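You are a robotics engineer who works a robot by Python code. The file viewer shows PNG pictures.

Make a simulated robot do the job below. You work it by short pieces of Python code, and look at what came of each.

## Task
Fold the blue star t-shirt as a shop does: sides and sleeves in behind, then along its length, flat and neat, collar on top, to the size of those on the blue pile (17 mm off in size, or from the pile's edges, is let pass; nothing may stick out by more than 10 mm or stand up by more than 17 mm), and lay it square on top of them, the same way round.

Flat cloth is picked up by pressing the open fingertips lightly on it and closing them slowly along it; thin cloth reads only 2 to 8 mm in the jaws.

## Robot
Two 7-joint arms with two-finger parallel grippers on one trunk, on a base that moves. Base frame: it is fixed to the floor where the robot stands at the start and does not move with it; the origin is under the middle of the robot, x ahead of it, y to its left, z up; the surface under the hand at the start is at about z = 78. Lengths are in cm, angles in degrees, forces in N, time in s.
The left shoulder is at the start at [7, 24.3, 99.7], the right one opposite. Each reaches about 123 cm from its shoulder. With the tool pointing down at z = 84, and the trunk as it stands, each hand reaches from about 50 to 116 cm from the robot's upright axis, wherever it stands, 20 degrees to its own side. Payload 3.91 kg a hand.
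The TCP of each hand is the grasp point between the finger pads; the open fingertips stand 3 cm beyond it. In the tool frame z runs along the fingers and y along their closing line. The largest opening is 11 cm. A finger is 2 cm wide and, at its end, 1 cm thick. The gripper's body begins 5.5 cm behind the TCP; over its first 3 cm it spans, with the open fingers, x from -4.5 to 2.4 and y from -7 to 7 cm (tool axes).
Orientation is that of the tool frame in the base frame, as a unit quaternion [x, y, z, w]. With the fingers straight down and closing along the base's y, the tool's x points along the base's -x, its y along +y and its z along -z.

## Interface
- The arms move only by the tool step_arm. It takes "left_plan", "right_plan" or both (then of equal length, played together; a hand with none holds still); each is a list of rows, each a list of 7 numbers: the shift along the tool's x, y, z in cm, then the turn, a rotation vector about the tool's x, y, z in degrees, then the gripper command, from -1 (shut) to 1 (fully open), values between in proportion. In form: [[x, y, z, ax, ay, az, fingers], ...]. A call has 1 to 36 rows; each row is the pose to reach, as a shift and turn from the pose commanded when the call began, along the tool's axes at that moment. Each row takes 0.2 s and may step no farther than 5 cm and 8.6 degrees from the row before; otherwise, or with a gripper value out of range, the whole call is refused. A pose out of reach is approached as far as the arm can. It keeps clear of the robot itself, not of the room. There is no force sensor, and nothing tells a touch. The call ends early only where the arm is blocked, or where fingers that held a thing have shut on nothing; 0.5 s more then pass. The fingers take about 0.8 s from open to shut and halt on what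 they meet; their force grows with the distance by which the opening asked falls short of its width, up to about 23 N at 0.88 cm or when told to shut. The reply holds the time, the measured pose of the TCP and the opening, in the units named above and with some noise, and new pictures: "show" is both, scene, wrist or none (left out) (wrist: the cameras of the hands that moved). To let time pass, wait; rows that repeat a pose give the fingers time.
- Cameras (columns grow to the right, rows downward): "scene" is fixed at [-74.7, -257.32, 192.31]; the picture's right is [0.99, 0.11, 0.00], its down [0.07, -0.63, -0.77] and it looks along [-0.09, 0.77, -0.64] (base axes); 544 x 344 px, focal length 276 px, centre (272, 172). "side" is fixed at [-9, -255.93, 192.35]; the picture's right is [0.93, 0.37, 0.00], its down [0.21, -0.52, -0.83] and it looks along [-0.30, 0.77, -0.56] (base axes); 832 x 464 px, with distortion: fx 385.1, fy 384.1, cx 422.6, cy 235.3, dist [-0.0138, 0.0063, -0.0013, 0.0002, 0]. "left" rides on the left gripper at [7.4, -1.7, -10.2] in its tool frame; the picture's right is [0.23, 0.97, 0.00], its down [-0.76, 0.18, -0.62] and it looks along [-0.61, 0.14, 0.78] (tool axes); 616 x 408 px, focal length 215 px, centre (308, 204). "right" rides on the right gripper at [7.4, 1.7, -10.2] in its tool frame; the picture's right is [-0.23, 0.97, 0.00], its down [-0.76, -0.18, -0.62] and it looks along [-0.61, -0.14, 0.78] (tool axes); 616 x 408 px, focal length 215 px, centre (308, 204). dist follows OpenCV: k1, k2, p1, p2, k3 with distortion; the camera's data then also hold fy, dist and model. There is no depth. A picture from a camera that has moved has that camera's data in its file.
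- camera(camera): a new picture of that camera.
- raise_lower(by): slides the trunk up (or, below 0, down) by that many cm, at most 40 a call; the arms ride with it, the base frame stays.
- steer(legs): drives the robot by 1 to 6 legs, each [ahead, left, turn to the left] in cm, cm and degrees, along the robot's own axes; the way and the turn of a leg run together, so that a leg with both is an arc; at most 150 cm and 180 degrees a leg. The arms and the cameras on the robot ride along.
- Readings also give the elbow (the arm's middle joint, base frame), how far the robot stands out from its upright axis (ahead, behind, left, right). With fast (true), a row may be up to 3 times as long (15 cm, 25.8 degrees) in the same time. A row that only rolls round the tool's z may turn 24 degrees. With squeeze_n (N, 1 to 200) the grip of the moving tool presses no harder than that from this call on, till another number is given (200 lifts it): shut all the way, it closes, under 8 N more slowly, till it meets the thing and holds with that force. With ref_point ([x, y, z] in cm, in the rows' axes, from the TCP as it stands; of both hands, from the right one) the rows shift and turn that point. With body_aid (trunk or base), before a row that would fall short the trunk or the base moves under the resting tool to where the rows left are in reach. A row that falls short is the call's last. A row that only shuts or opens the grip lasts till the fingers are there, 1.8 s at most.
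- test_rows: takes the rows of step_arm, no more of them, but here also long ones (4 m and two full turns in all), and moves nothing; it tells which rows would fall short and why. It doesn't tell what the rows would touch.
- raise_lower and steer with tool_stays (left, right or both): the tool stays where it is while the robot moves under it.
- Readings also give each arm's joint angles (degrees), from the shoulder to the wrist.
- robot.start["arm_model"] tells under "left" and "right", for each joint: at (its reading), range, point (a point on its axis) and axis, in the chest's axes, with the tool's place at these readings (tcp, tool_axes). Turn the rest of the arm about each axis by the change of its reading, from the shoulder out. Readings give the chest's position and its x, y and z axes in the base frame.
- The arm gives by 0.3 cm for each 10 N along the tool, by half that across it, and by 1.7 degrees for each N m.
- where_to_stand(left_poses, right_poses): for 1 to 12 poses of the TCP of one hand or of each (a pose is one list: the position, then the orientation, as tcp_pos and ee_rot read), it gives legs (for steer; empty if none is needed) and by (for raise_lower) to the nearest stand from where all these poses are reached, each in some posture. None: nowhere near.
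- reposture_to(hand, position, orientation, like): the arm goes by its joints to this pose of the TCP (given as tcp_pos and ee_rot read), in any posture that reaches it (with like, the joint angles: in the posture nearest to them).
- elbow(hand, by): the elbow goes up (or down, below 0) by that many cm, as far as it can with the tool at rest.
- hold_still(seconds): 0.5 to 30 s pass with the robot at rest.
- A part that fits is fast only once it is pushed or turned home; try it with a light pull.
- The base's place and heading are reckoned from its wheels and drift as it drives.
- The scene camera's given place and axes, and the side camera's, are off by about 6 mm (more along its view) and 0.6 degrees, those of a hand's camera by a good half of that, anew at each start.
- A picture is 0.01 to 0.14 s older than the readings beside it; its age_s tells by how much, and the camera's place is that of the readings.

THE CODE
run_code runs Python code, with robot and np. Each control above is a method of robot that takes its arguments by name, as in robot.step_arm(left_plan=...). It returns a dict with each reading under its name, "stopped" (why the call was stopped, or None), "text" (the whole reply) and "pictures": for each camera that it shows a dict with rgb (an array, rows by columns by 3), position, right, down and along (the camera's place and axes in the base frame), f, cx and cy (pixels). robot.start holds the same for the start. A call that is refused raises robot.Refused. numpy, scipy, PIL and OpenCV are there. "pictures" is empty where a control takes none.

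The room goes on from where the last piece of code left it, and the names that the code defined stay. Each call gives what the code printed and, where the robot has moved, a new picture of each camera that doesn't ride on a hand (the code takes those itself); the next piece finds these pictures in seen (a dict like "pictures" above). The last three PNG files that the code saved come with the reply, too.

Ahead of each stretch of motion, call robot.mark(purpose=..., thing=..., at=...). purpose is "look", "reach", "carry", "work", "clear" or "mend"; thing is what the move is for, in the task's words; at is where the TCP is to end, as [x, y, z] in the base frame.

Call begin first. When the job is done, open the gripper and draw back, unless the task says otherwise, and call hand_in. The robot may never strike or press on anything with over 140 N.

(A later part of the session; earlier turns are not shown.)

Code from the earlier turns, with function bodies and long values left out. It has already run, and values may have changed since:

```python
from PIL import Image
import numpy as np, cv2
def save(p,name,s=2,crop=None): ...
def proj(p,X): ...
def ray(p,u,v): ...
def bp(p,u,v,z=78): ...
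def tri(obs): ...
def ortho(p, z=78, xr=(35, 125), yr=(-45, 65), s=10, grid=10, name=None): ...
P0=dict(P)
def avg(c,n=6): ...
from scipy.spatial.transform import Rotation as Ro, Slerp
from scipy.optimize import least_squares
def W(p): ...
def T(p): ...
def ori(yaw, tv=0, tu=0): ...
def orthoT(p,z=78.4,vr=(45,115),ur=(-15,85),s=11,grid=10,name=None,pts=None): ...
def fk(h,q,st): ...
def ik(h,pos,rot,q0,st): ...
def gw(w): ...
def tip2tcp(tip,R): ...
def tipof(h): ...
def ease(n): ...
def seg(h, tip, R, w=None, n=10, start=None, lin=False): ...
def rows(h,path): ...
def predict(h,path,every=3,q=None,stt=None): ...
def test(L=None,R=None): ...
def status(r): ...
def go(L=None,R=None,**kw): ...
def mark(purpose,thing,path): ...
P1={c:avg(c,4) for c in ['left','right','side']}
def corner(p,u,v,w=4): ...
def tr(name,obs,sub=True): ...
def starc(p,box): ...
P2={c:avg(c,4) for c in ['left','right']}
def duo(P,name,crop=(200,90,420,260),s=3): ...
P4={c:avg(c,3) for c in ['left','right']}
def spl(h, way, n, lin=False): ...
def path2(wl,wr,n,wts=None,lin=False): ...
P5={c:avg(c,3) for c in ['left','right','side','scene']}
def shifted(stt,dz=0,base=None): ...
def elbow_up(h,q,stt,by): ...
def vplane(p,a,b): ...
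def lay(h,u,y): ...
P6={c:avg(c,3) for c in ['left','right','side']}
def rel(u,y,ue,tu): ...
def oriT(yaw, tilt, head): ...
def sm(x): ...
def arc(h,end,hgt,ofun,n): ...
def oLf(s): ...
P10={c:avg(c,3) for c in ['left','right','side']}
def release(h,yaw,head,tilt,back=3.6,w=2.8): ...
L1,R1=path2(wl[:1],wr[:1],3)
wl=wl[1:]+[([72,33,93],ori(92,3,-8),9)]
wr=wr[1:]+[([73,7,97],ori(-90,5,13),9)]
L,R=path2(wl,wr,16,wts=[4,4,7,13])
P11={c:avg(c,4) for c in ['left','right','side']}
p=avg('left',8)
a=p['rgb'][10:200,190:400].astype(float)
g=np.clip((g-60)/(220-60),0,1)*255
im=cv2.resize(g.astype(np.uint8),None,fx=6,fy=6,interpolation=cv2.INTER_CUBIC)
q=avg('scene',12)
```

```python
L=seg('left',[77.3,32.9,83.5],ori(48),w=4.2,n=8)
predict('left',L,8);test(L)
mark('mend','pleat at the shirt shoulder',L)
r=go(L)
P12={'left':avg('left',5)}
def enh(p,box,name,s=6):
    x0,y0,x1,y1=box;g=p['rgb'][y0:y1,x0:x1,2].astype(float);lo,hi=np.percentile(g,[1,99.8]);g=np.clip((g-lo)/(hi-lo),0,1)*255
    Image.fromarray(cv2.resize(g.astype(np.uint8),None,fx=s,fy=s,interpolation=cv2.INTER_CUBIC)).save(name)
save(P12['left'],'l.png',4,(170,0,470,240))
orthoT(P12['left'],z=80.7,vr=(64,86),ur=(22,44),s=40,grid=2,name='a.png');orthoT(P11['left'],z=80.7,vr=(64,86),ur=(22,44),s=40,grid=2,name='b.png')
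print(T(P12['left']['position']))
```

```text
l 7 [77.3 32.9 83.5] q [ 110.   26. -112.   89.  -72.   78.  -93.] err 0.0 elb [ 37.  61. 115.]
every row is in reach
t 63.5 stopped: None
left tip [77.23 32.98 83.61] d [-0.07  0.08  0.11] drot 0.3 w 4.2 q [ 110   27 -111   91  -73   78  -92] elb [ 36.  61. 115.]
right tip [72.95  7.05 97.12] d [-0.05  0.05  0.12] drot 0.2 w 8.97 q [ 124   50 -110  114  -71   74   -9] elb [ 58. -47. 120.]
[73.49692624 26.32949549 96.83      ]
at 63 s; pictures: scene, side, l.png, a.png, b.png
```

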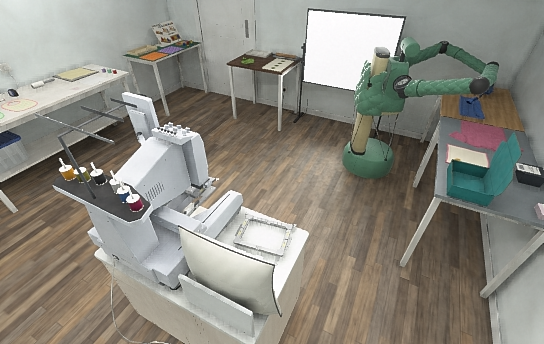

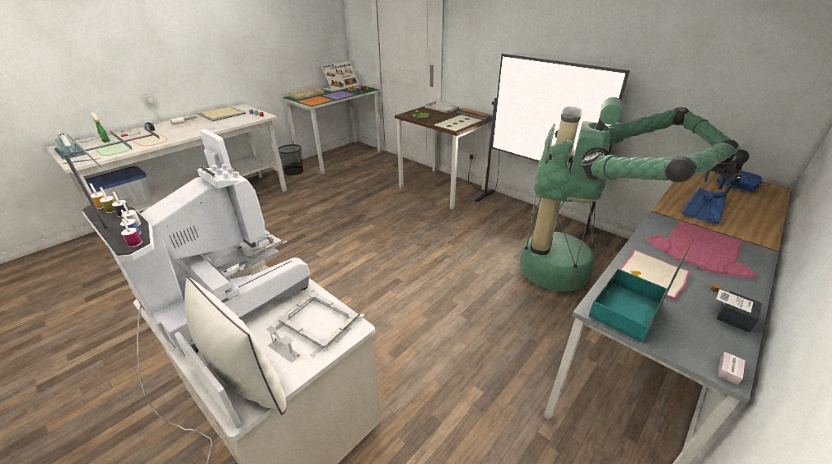

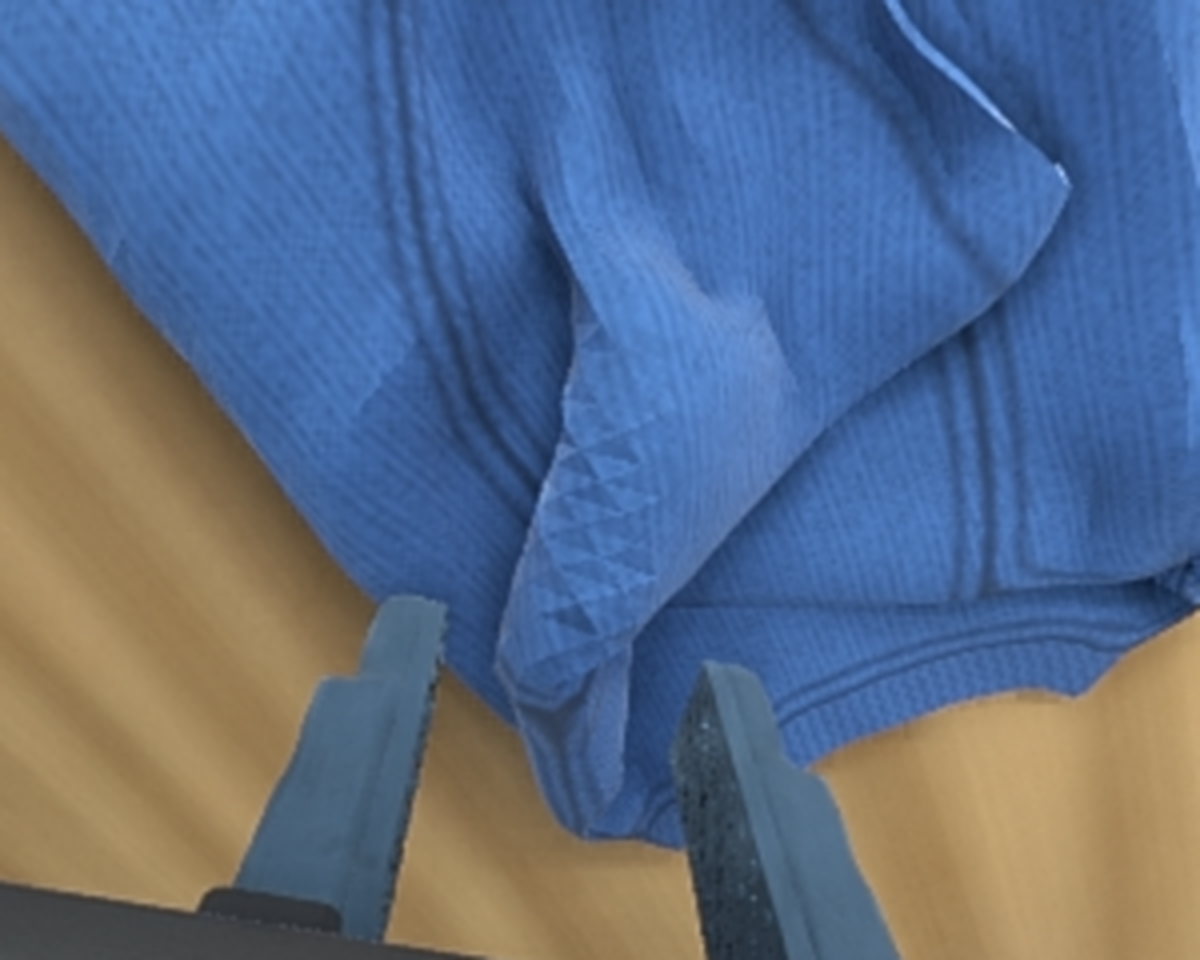

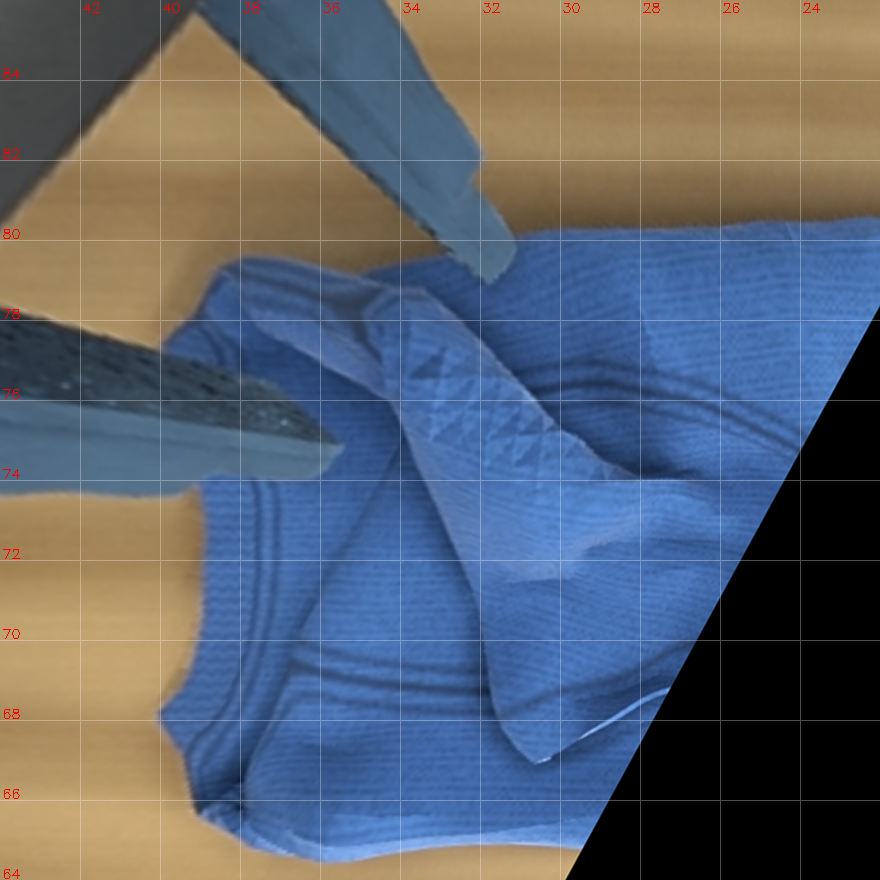

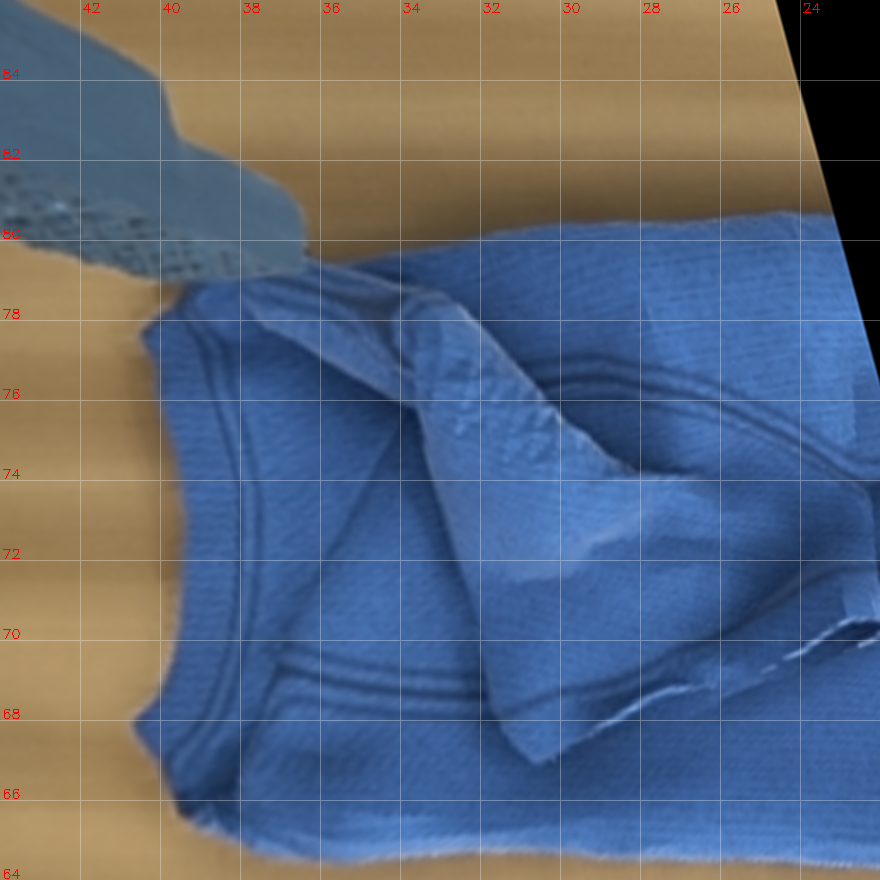

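```python
L=seg('left',[77.05,32.55,80.7],None,n=3)
L+=[(L[-1][0],L[-1][1],gw(2.0)),(L[-1][0],L[-1][1],-1)]
r=go(L)
P13={'left':avg('left',3)};save(P13['left'],'l.png',4,(170,0,470,240))
if r['left_grip_width']>0.12:
    L,_=path2([([78.0,35.0,81.6],ori(54,4),None),([77.9,36.8,81.4],ori(62,10),None),([76.8,36.8,80.4],ori(66,16),None)],None,9)
    mark('mend','pleat at the shirt shoulder',L)
    r=go(L)
    P14={'left':avg('left',3),'side':avg('side',6)};save(P14['left'],'a.png',4,(170,0,470,240));orthoT(P14['left'],z=79.3,vr=(62,86),ur=(22,46),s=40,grid=2,name='b.png')
```

```text
t 66.3 stopped: None
left tip [76.97 32.61 80.82] d [-0.08  0.06  0.12] drot 0.2 w 0.38 q [ 109   27 -112   92  -74   76  -92] elb [ 36.  61. 114.]
right tip [72.95  7.02 97.12] d [-0.05  0.02  0.12] drot 0.2 w 8.97 q [ 124   50 -110  114  -71   74   -9] elb [ 58. -47. 120.]
t 68.5 stopped: None
left tip [76.72 36.79 80.54] d [-0.08 -0.01  0.14] drot 0.3 w 0.35 q [ 111   34 -115  101  -87   62  -68] elb [ 31.  66. 115.]
right tip [72.94  7.01 97.13] d [-0.06  0.01  0.13] drot 0.2 w 8.97 q [ 124   50 -110  114  -71   74  -10] elb [ 58. -47. 120.]
at 69 s; pictures: scene, side, l.png, a.png, b.png
```

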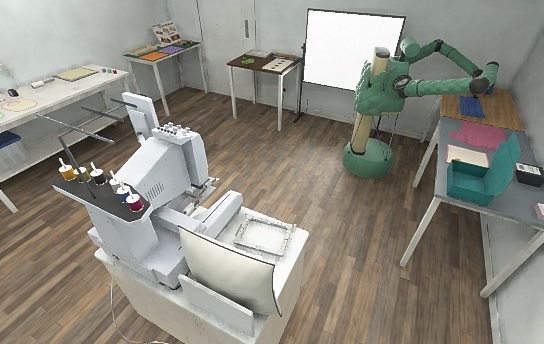

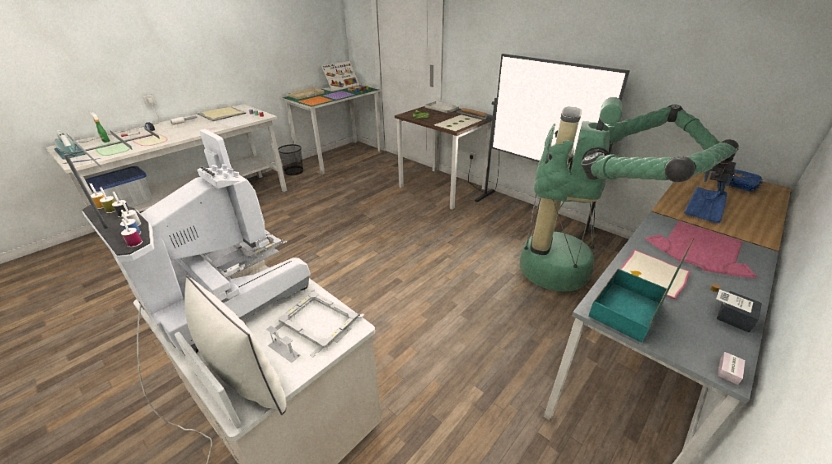

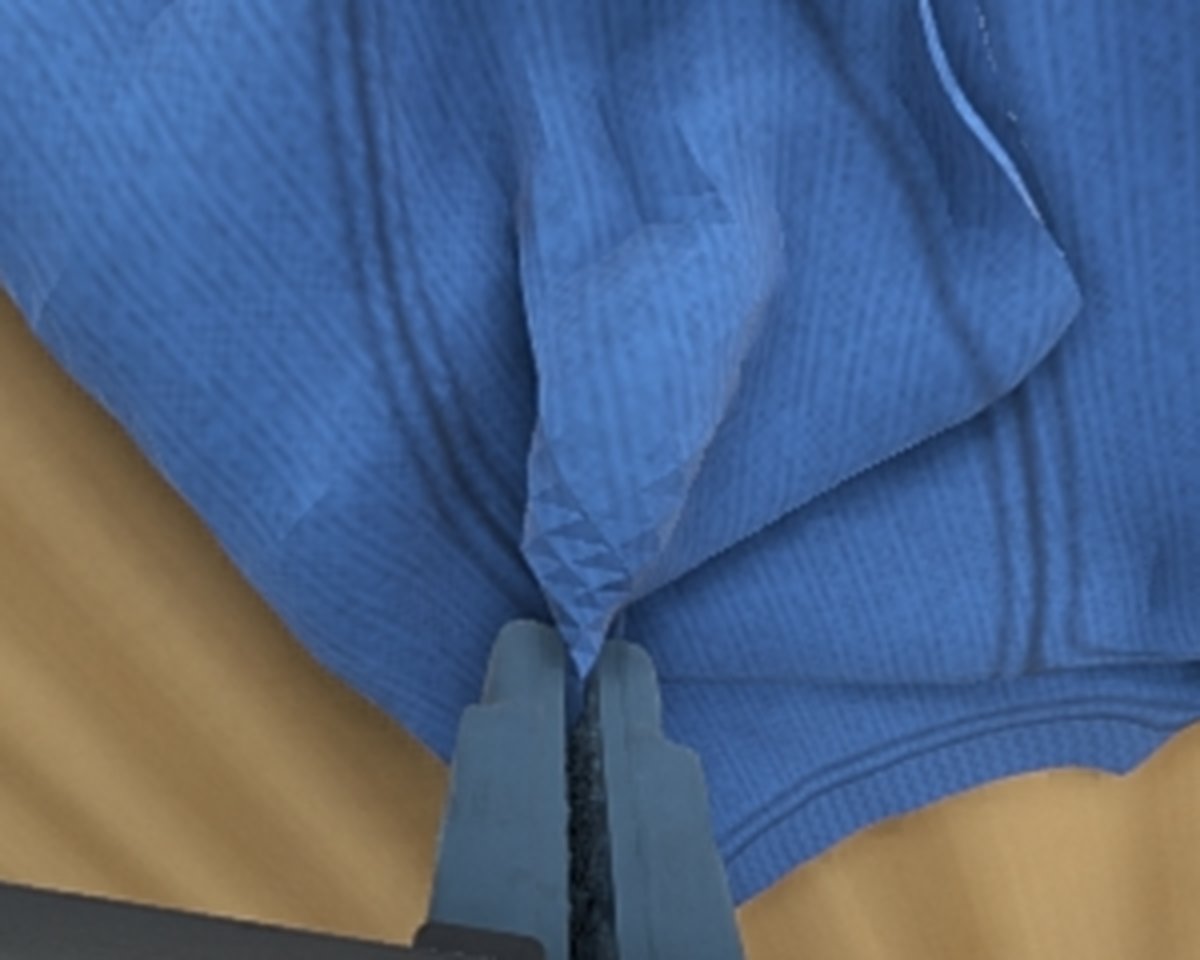

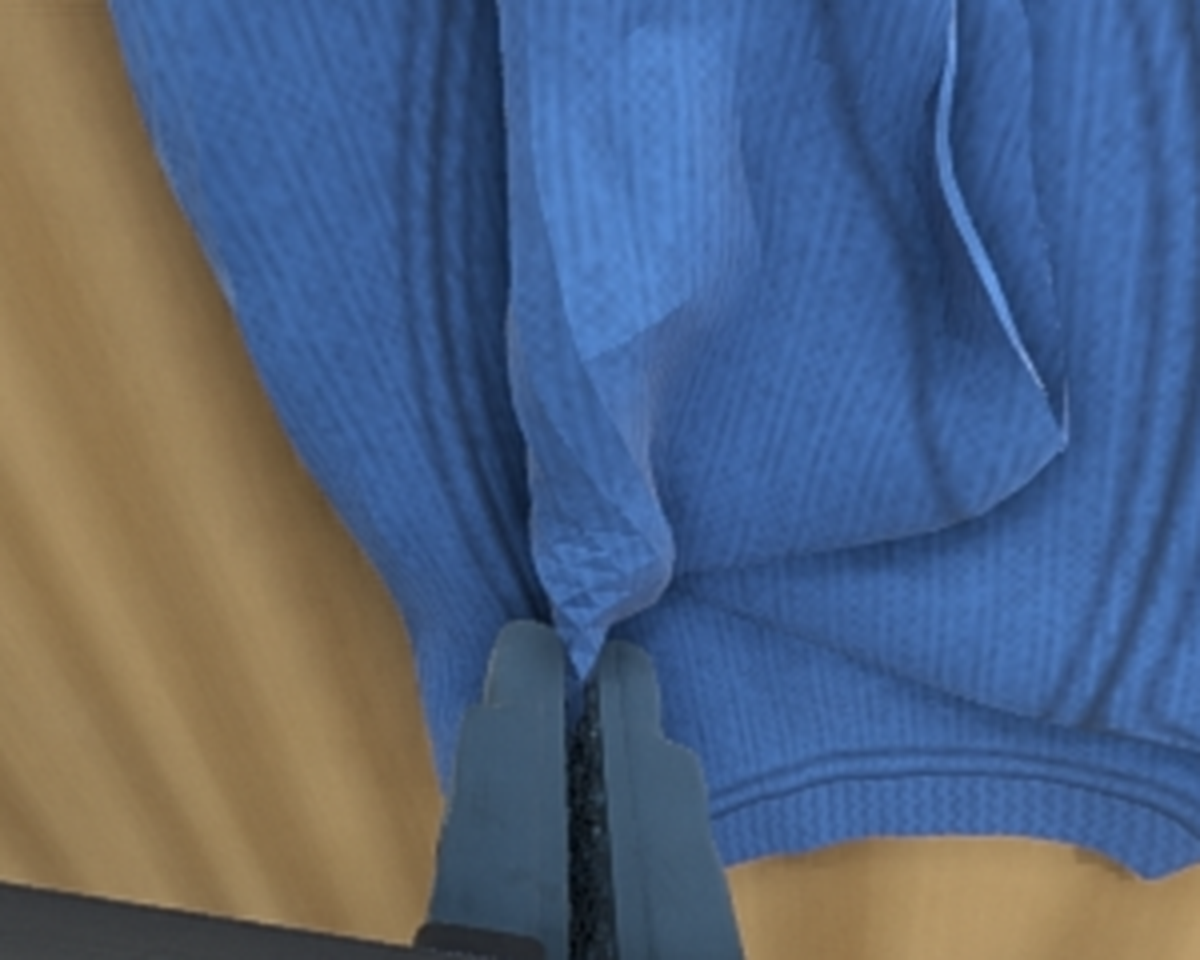

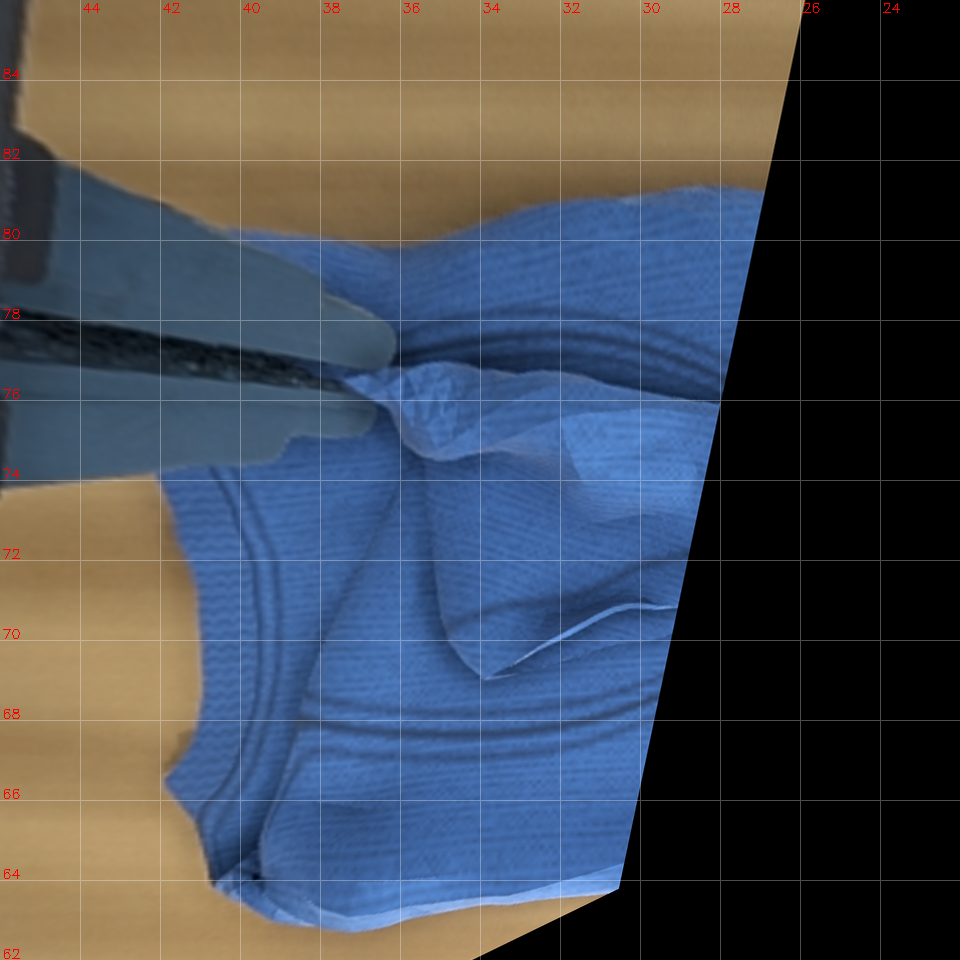

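```python
L,_=path2([([76.9,36.3,79.5],ori(72,5),None),([76.6,36.1,79.3],ori(78,0),4.6),([76.2,35.8,81],ori(80,0),5),([73.5,35,91],ori(85,0,-4),9)],None,15,wts=[3,5,3,8])
mark('mend','pleat at the shirt shoulder',L)
r=go(L)
P15={'left':avg('left',4),'side':avg('side',8),'right':avg('right',4)};save(P15['left'],'a.png',4,(170,0,470,240));orthoT(P15['left'],z=79.2,vr=(60,86),ur=(18,46),s=36,grid=2,name='b.png');save(P15['side'],'s.png',14,(675,175,745,230))
```

```text
t 71.9 stopped: None
left tip [73.36 35.01 91.22] d [-0.14  0.01  0.22] drot 0.3 w 9.05 q [ 116   32 -111   95  -66   80  -58] elb [ 31.  64. 119.]
right tip [72.94  7.   97.13] d [-0.06  0.    0.13] drot 0.2 w 8.97 q [ 124   50 -110  114  -71   74  -10] elb [ 58. -47. 120.]
at 72 s; pictures: scene, side, a.png, b.png, s.png
```

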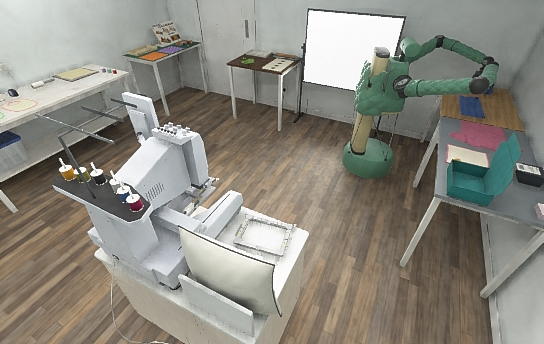

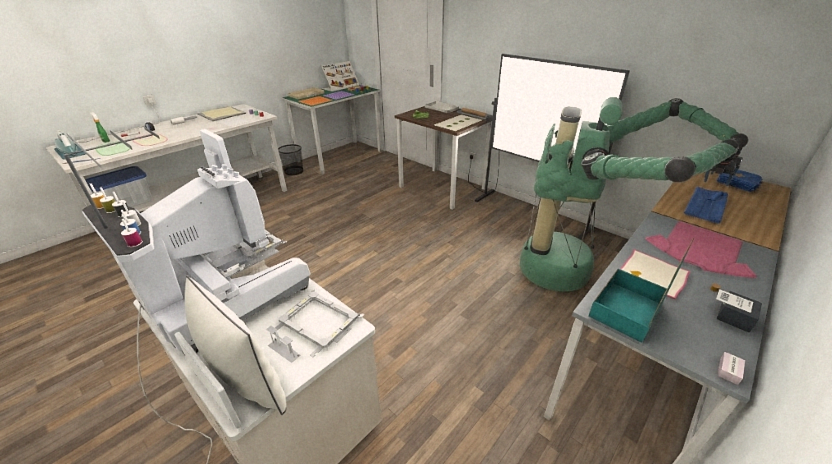

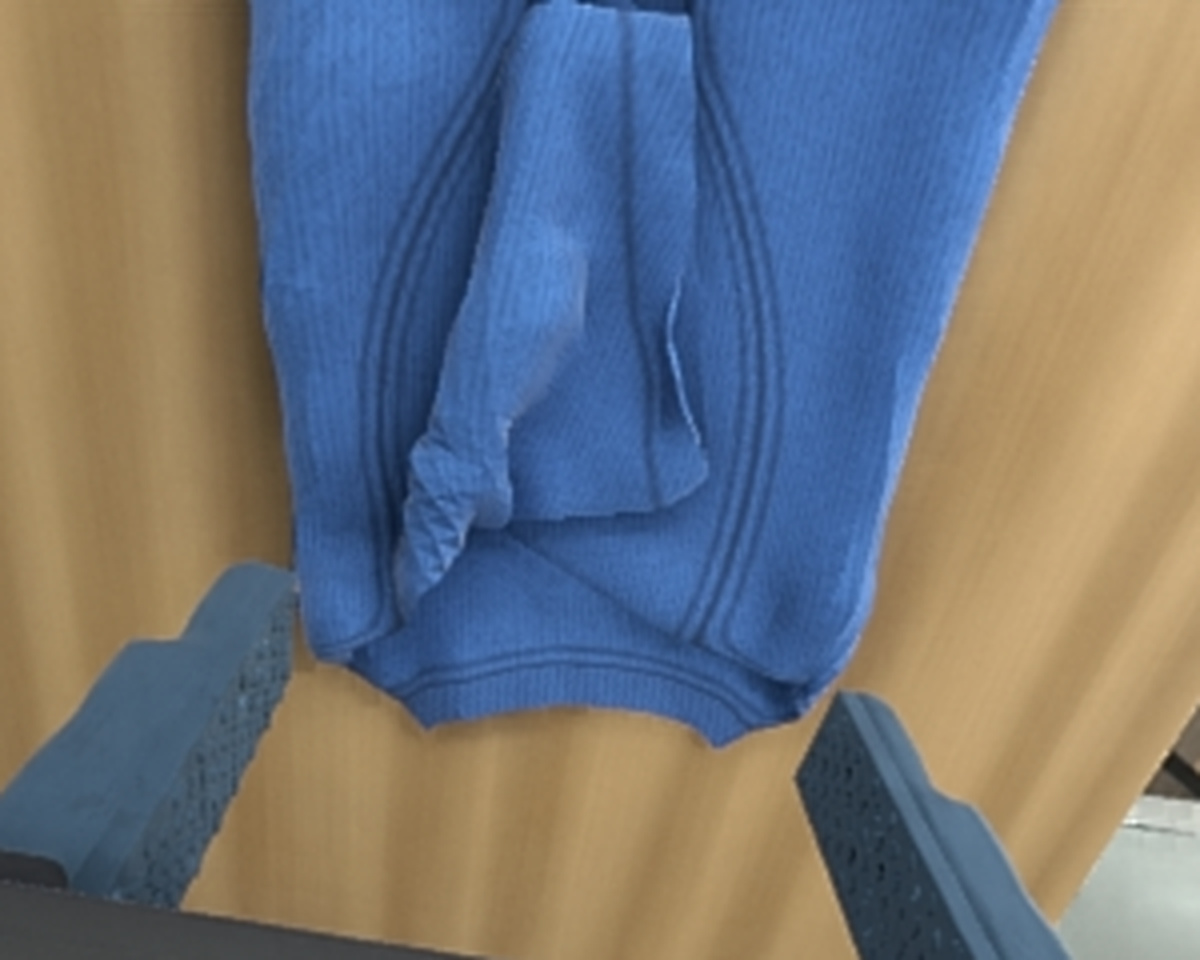

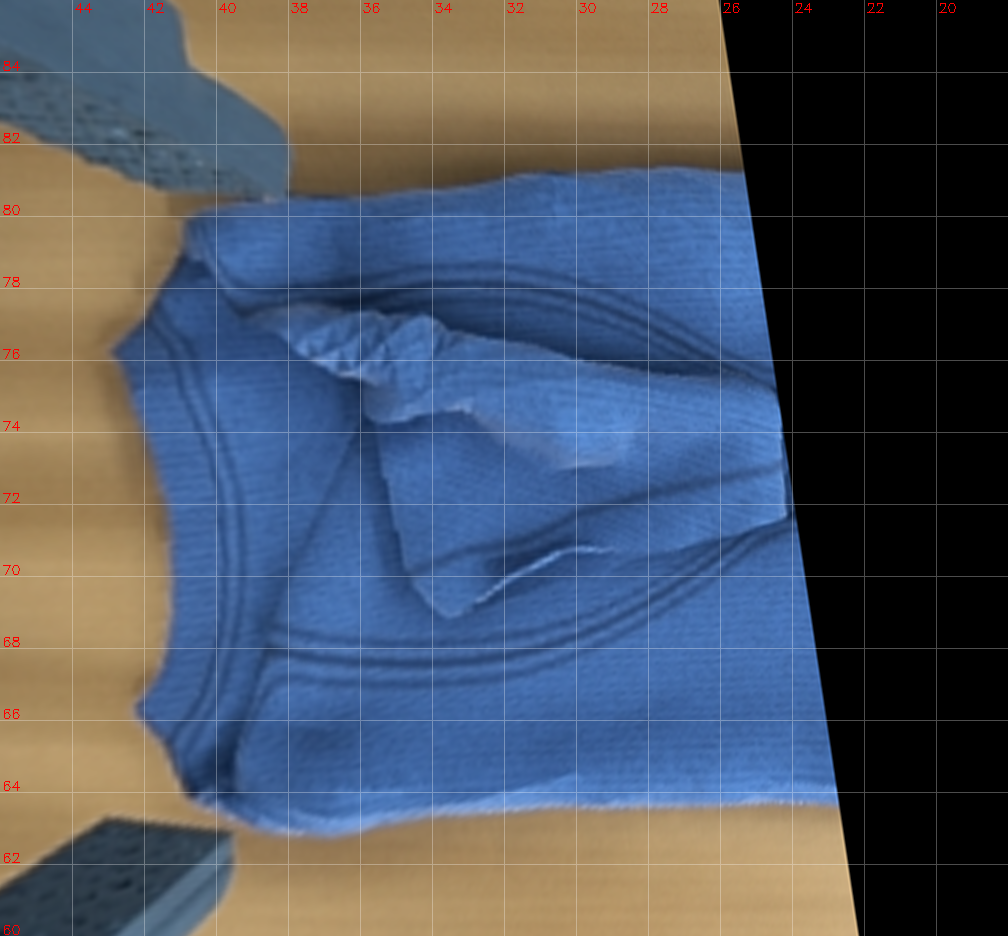

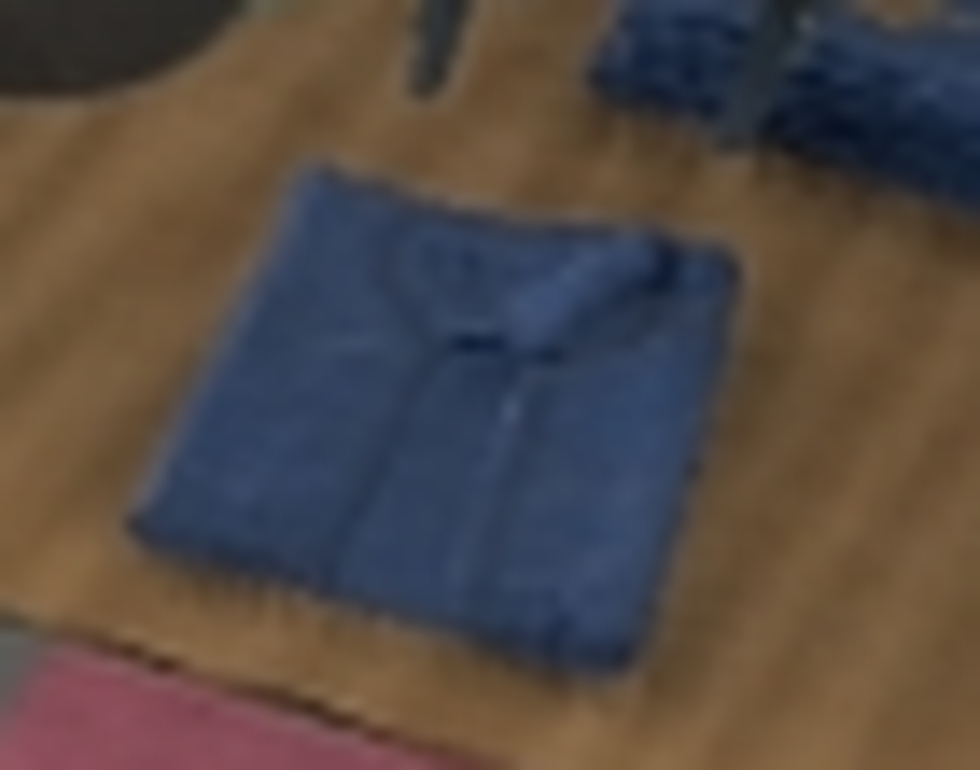

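```python
orthoT(P15['right'],z=79,vr=(58,90),ur=(-6,30),s=24,grid=2,name='b.png')
def crop(p,box,s): 
    return np.array(Image.fromarray(p['rgb']).crop(box).resize(((box[2]-box[0])*s,(box[3]-box[1])*s),Image.BICUBIC))
a=crop(P5['left'],(345,190,465,270),10);Image.fromarray(a).save('a.png')
a=np.hstack([crop(P10['left'],(120,150,205,230),8),crop(P6['left'],(140,165,225,245),8)]);Image.fromarray(a).save('c.png')
```

```text
at 72 s; pictures: b.png, a.png, c.png
```

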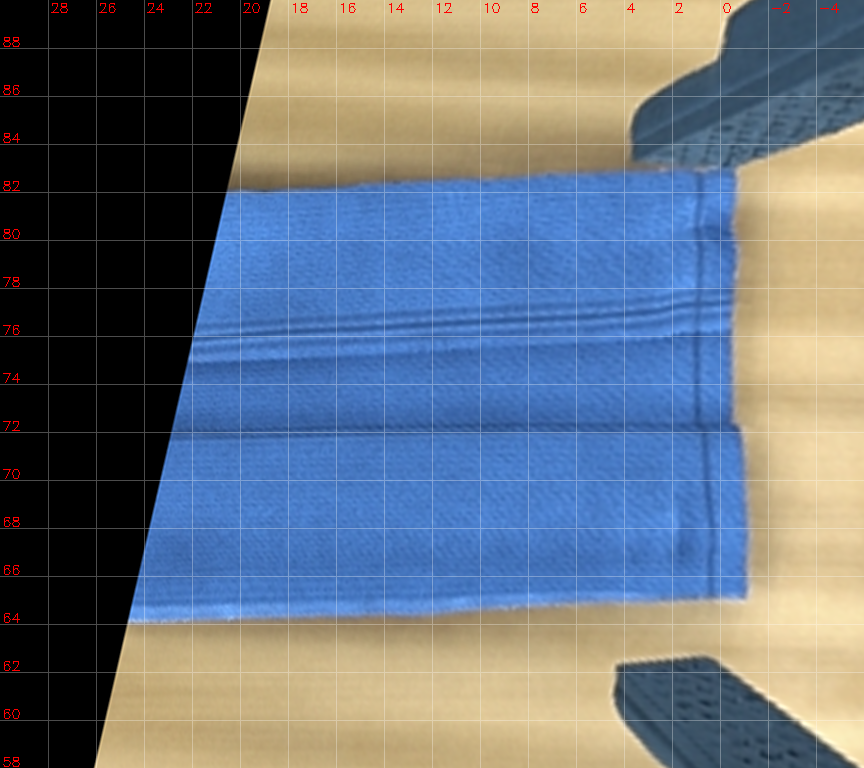

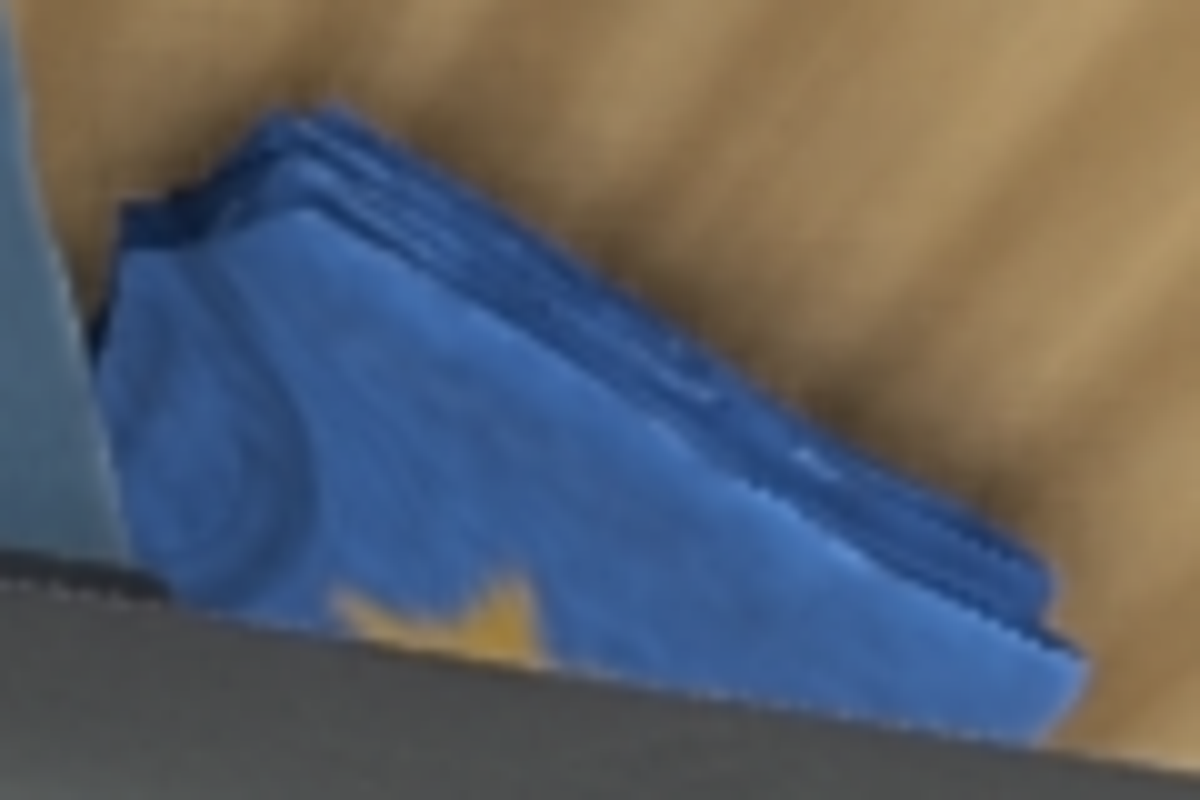

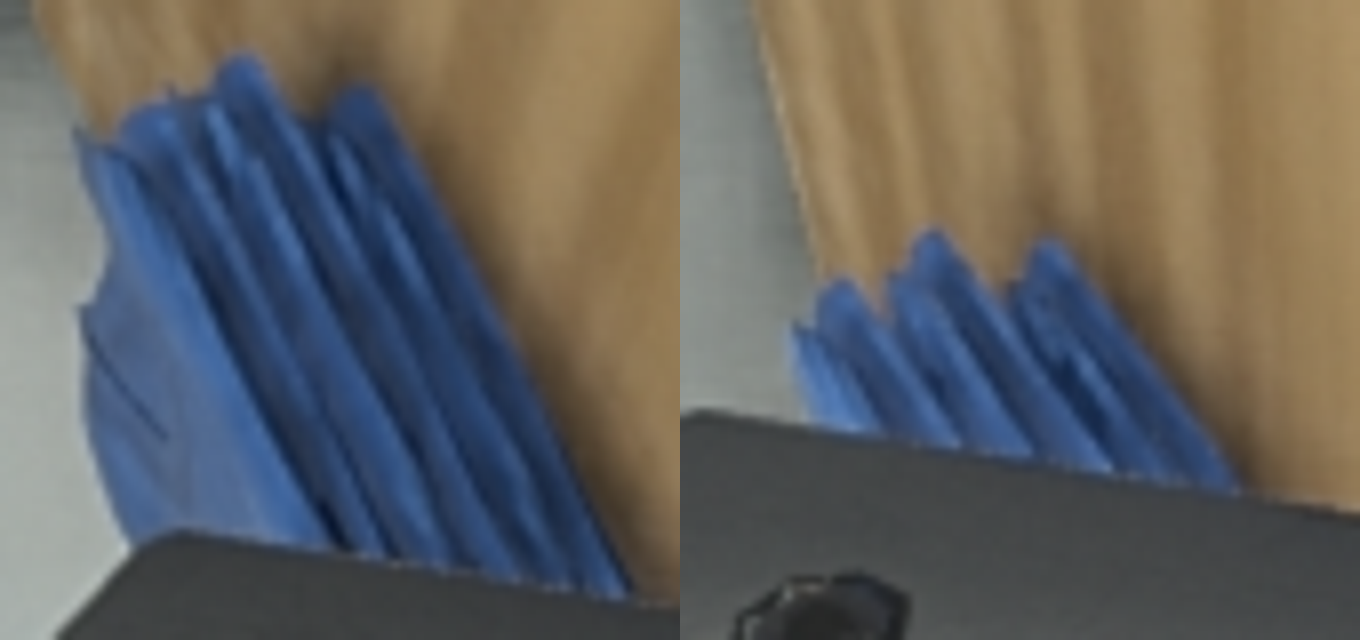

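```python
Lc=lambda P:P['left'];Rc=lambda P:P['right']
feat={
'A':[('l',P1,239,89.7),('l',P5,357.2,215.0),('l',P10,120+78/8,150+128/8)],
'B':[('l',P1,238.3,142.6),('l',P10,130,150+305/8)],
'pstar_top':[('l',P1,225+443/7,40+668/7),('l',P5,378,249)],
'pstar_side':[('l',P1,225+597/7,40+567/7),('l',P5,397.5,246.8)],
'pcorner_near':[('l',P0,210+925/6,60+1068/6),('l',P1,381.5,108),('l',P5,453.5,256.2)],
'pcorner_far':[('l',P1,225+247/7,40+202/7),('l',P5,376,210.7)],
'phem3':[('l',P1,225+210/7,40+153/7),('l',P5,374.5,205.5),('l',P10,120+150/8,150+100/8),('l',P6,140+160/8,165+278/8)],
'phem2':[('l',P1,225+188/7,40+104/7),('l',P10,120+243/8,150+53/8),('l',P6,140+252/8,165+230/8)],
'phem1':[('l',P1,225+262/7,40+97/7),('l',P5,378.2,200.2),('l',P10,120+362/8,150+85/8),('l',P6,140+368/8,165+238/8),('r',P0,460+701/6,40+925/6)],
'startop':[('l',P0,210+203/6,60+837/6),('l',P2,899/2,257/2),('r',P0,460+326/6,40+607/6)],
'starfar':[('l',P0,210+87/6,60+880/6),('l',P2,840/2,126/2),('r',P0,460+171/6,40+707/6)],
'starnear':[('l',P0,210+164/6,60+722/6),('l',P2,1077/2,198/2),('r',P0,460+339/6,40+478/6)],
'collarfar':[('l',P0,210+363/6,60+1015/6),('l',P2,667/2,415/2),('r',P0,460+443/6,40+768/6)],
'collarnear':[('l',P0,210+497/6,60+840/6),('l',P2,875/2,454/2),('r',P0,460+703/6,40+466/6)],
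'hemfar':[('l',P0,81/2,349/2),('r',P0,653/2,381/2),('r',P1,750/2,247/2),('r',P2,822/2,303/2)],
'hemnear':[('r',P0,728/2,5/2),('r',P1,385/2,327/2),('r',P2,114/2,449/2)],
't_far_r':[('r',P0,590/2,454/2),('r',P1,906/2,286/2),('r',P2,1127/2,369/2),('r',P6,973/2,192/2),('r',P10,926/2,248/2),('r',P4,1175/2,403/2)],
't_near_l':[('l',P0,1009/2,408/2),('l',P1,833/2,388/2)],
'pinkfar':[('r',P0,570/2,361/2),('r',P1,737/2,353/2),('r',P5,479/2,324/2),('r',P6,898/2,297/2),('r',P10,822/2,381/2)],
'pinknear':[('r',P0,588/2,13/2),('r',P5,182/2,449/2)],
}
def corr(p,x):
    Rm=np.array([p['right'],p['down'],p['along']]).T
    q=dict(p);q['position']=p['position']+Rm@x[:3];R2=Rm@Ro.from_rotvec(np.radians(x[3:6])).as_matrix()
    q['right'],q['down'],q['along']=R2.T;return q
names=list(feat);cam={'l':'left','r':'right'}
X0=np.array([tri([(P[cam[c]],u,v) for c,P,u,v in feat[n]])[0] for n in names])
# fingertip inner corners (camera side) in the tool frame
def toolcam(h):
    s=-1 if h=='left' else 1
    p=P0[h];Rt=Ro.from_quat(robot.start[h+'_ee_rot']).inv()
    return dict(position=np.array([7.4,1.7*s,-10.2]),right=Rt.apply(p['right']),down=Rt.apply(p['down']),along=Rt.apply(p['along']),f=p['f'],cx=p['cx'],cy=p['cy'])
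TC={h:toolcam(h) for h in ['left','right']}
tips={'left':[(5.5,(455/2,280/2),(783/2,352/2)),(2.75,(543/2,298/2),(712/2,335/2))],'right':[(5.5,(456/2,349/2),(787/2,276/2)),(2.75,(530/2,333/2),(699/2,296/2))]}
def res(x):
    C={'l':x[:6],'r':x[6:12]};X=x[14:].reshape(-1,3);r=[]
    for n,Xi in zip(names,X):
        for c,P,u,v in feat[n]: r+=list((proj(corr(P[cam[c]],C[c]),Xi)-[u,v])/0.7)
    for c in 'lr':
        for w,a,b in tips[cam[c]]:
            for sg,uv in ((-1,a),(1,b)): r+=list((proj(corr(TC[cam[c]],C[c]),[1+x[12],sg*(w+x[13]),3])-uv)/1.5)
        r+=list(C[c][:3]/.3)+list(C[c][3:]/.35)
    r+=[x[12]/.3,x[13]/.15]
    for n in ('t_far_r','t_near_l'): r.append((X[names.index(n)][2]-78)/.1)
    return np.array(r)
sol=least_squares(res,np.r_[np.zeros(14),X0.ravel()],loss='soft_l1');x=sol.x
print(x[:6].round(2),x[6:12].round(2),x[12:14].round(2),'rms',np.sqrt(np.mean(sol.fun**2)))
for n,Xi in zip(names,x[14:].reshape(-1,3)): print(n,T(Xi).round(2))
CAL={'left':x[:6],'right':x[6:12]}
```

```text
[-0.25 -0.02  0.36 -0.18 -0.02 -0.2 ] [-0.1   0.2   0.24  0.14 -0.13  0.12] [-0.13  0.1 ] rms 0.5593696333269483
A [93.37 60.87 82.52]
B [94.25 71.05 82.52]
pstar_top [85.18 66.55 83.42]
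pstar_side [82.08 62.47 84.19]
pcorner_near [71.87 58.57 83.03]
pcorner_far [90.15 57.03 83.03]
phem3 [91.06 56.7  82.05]
phem2 [91.91 56.85 79.99]
phem1 [90.76 57.09 78.17]
startop [79.97 32.35 78.61]
starfar [84.05 29.39 78.63]
starnear [75.92 29.4  78.93]
collarfar [85.48 41.45 78.08]
collarnear [74.57 41.44 78.18]
hemfar [96.37 -3.61 78.46]
hemnear [63.18 -3.5  78.45]
t_far_r [109.78 -10.26  77.81]
t_near_l [50.24 81.33 78.02]
pinkfar [ 94.77 -13.64  78.17]
pinknear [ 64.65 -13.46  78.07]
at 72 s; pictures: none, as the robot has not moved
```

```python
def C(p,h): return corr(p,CAL[h])
def snap(n=4,cams=('left','right')):
    return {c:(C(avg(c,n),c) if c in CAL else avg(c,n)) for c in cams}
orthoT(C(P1['left'],'left'),z=83.0,vr=(68,98),ur=(52,82),s=32,grid=2,name='a.png')
l14,l15,l13=C(P14['left'],'left'),C(P15['left'],'left'),C(P13['left'],'left')
f=lambda x,y:(170+x/4,y/4)
for n,a,b in [('cuff top corner',(1064,446),(708,470)),('armhole1 top',(1078,722),(690,640)),('collar near',(1150,880),(720,746)),('cuff gap',(940,140),(672,325))]:
    X,e=tri([(l14,*f(*a)),(l15,*f(*b))]);print(n,T(X).round(2),e)
orthoT(l15,z=79.3,vr=(60,86),ur=(20,46),s=38,grid=2,name='b.png')
enh(P15['left'],(250,70,370,180),'c.png',9)
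```

```text
cuff top corner [69.93 33.01 82.31] [array([2.4, 0.4]), array([-0.9, -0.3])]
armhole1 top [68.36 38.89 78.66] [array([0.6, 0.1]), array([-0.3, -0. ])]
collar near [66.4  42.71 78.42] [array([1.9, 0.2]), array([-0.9, -0.1])]
cuff gap [71.43 30.15 82.35] [array([-0. , -1.5]), array([-0.1,  0.6])]
at 72 s; pictures: a.png, b.png, c.png
```

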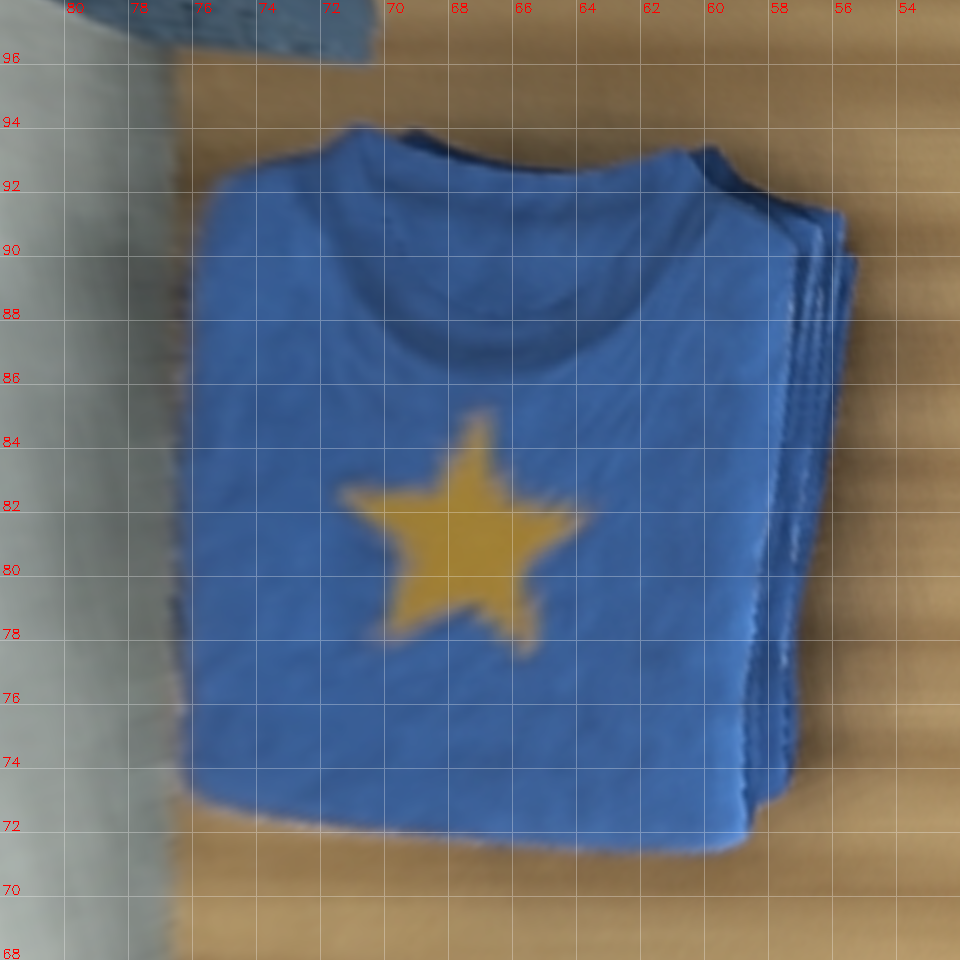

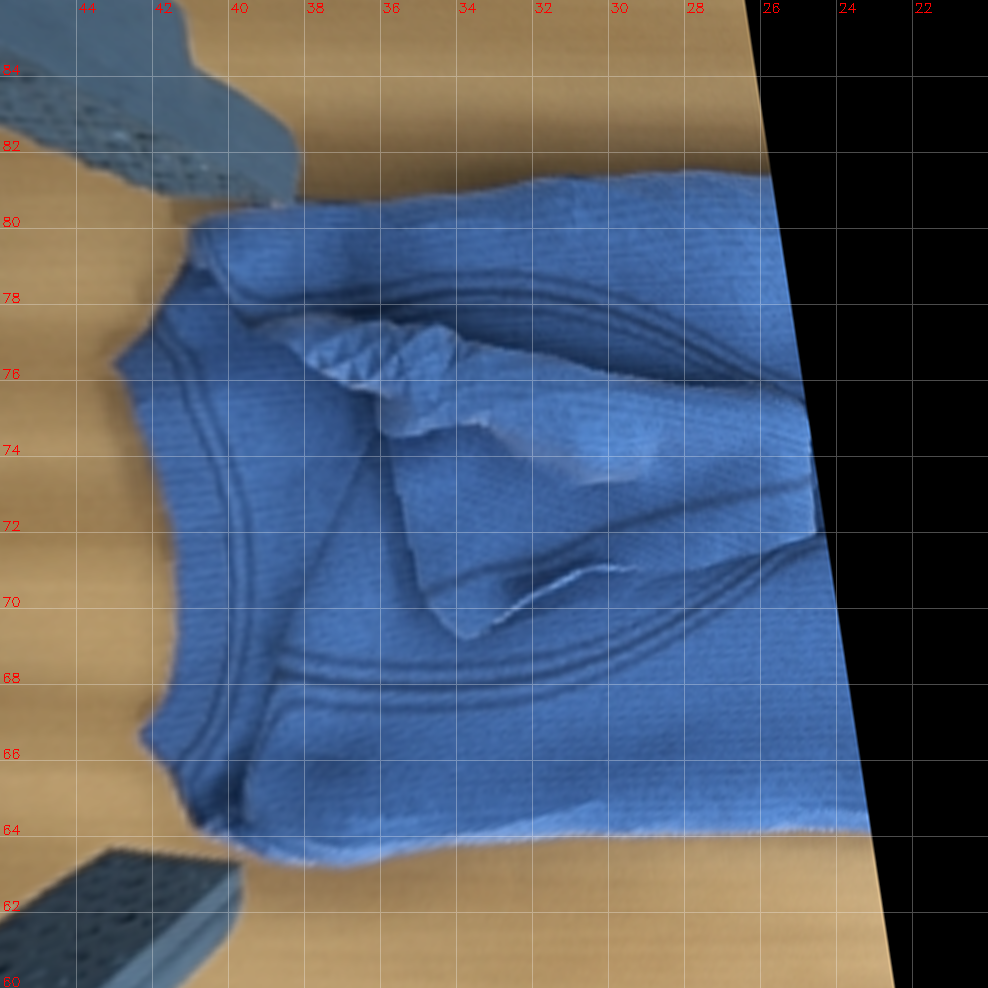

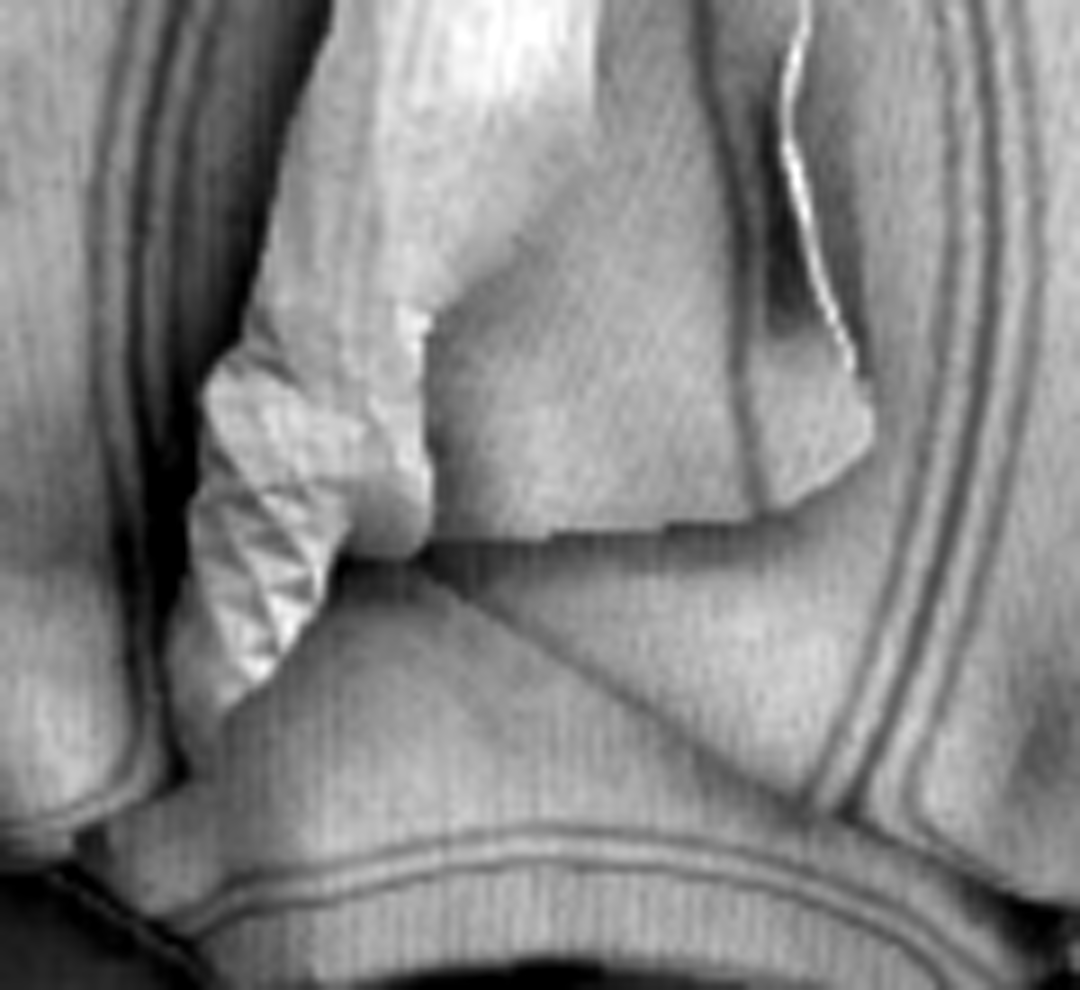

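```python
L,_=path2([([70.6,33.2,82.5],ori(110),3.9),([70.45,33.05,79.05],ori(110),3.9)],None,8,wts=[12,6])
mark('mend','ruck in the shirt sleeve',L)
r=go(L)
P16=snap(3,['left']);save(P16['left'],'l.png',4,(170,0,470,240))
L=[(tipof('left'),ori(110),gw(w)) for w in (2.6,1.3,0)]
r=go(L)
P17=snap(3,['left']);save(P17['left'],'a.png',4,(170,0,470,240))
```

```text
t 74.0 stopped: None
left tip [70.33 33.03 79.22] d [-0.12 -0.02  0.17] drot 0.2 w 4.05 q [ 114   30 -119  102  -73   70  -26] elb [ 33.  63. 118.]
right tip [72.94  7.01 97.13] d [-0.06  0.01  0.13] drot 0.2 w 8.97 q [ 124   50 -110  114  -71   74   -9] elb [ 58. -47. 120.]
t 75.7 stopped: None
left tip [70.38 33.07 79.21] d [-0.07  0.02  0.16] drot 0.2 w 0.25 q [ 114   30 -119  102  -73   70  -26] elb [ 33.  63. 118.]
right tip [72.96  7.02 97.11] d [-0.04  0.02  0.11] drot 0.2 w 8.97 q [ 124   50 -110  114  -71   74   -9] elb [ 58. -47. 120.]
at 76 s; pictures: scene, side, l.png, a.png
```

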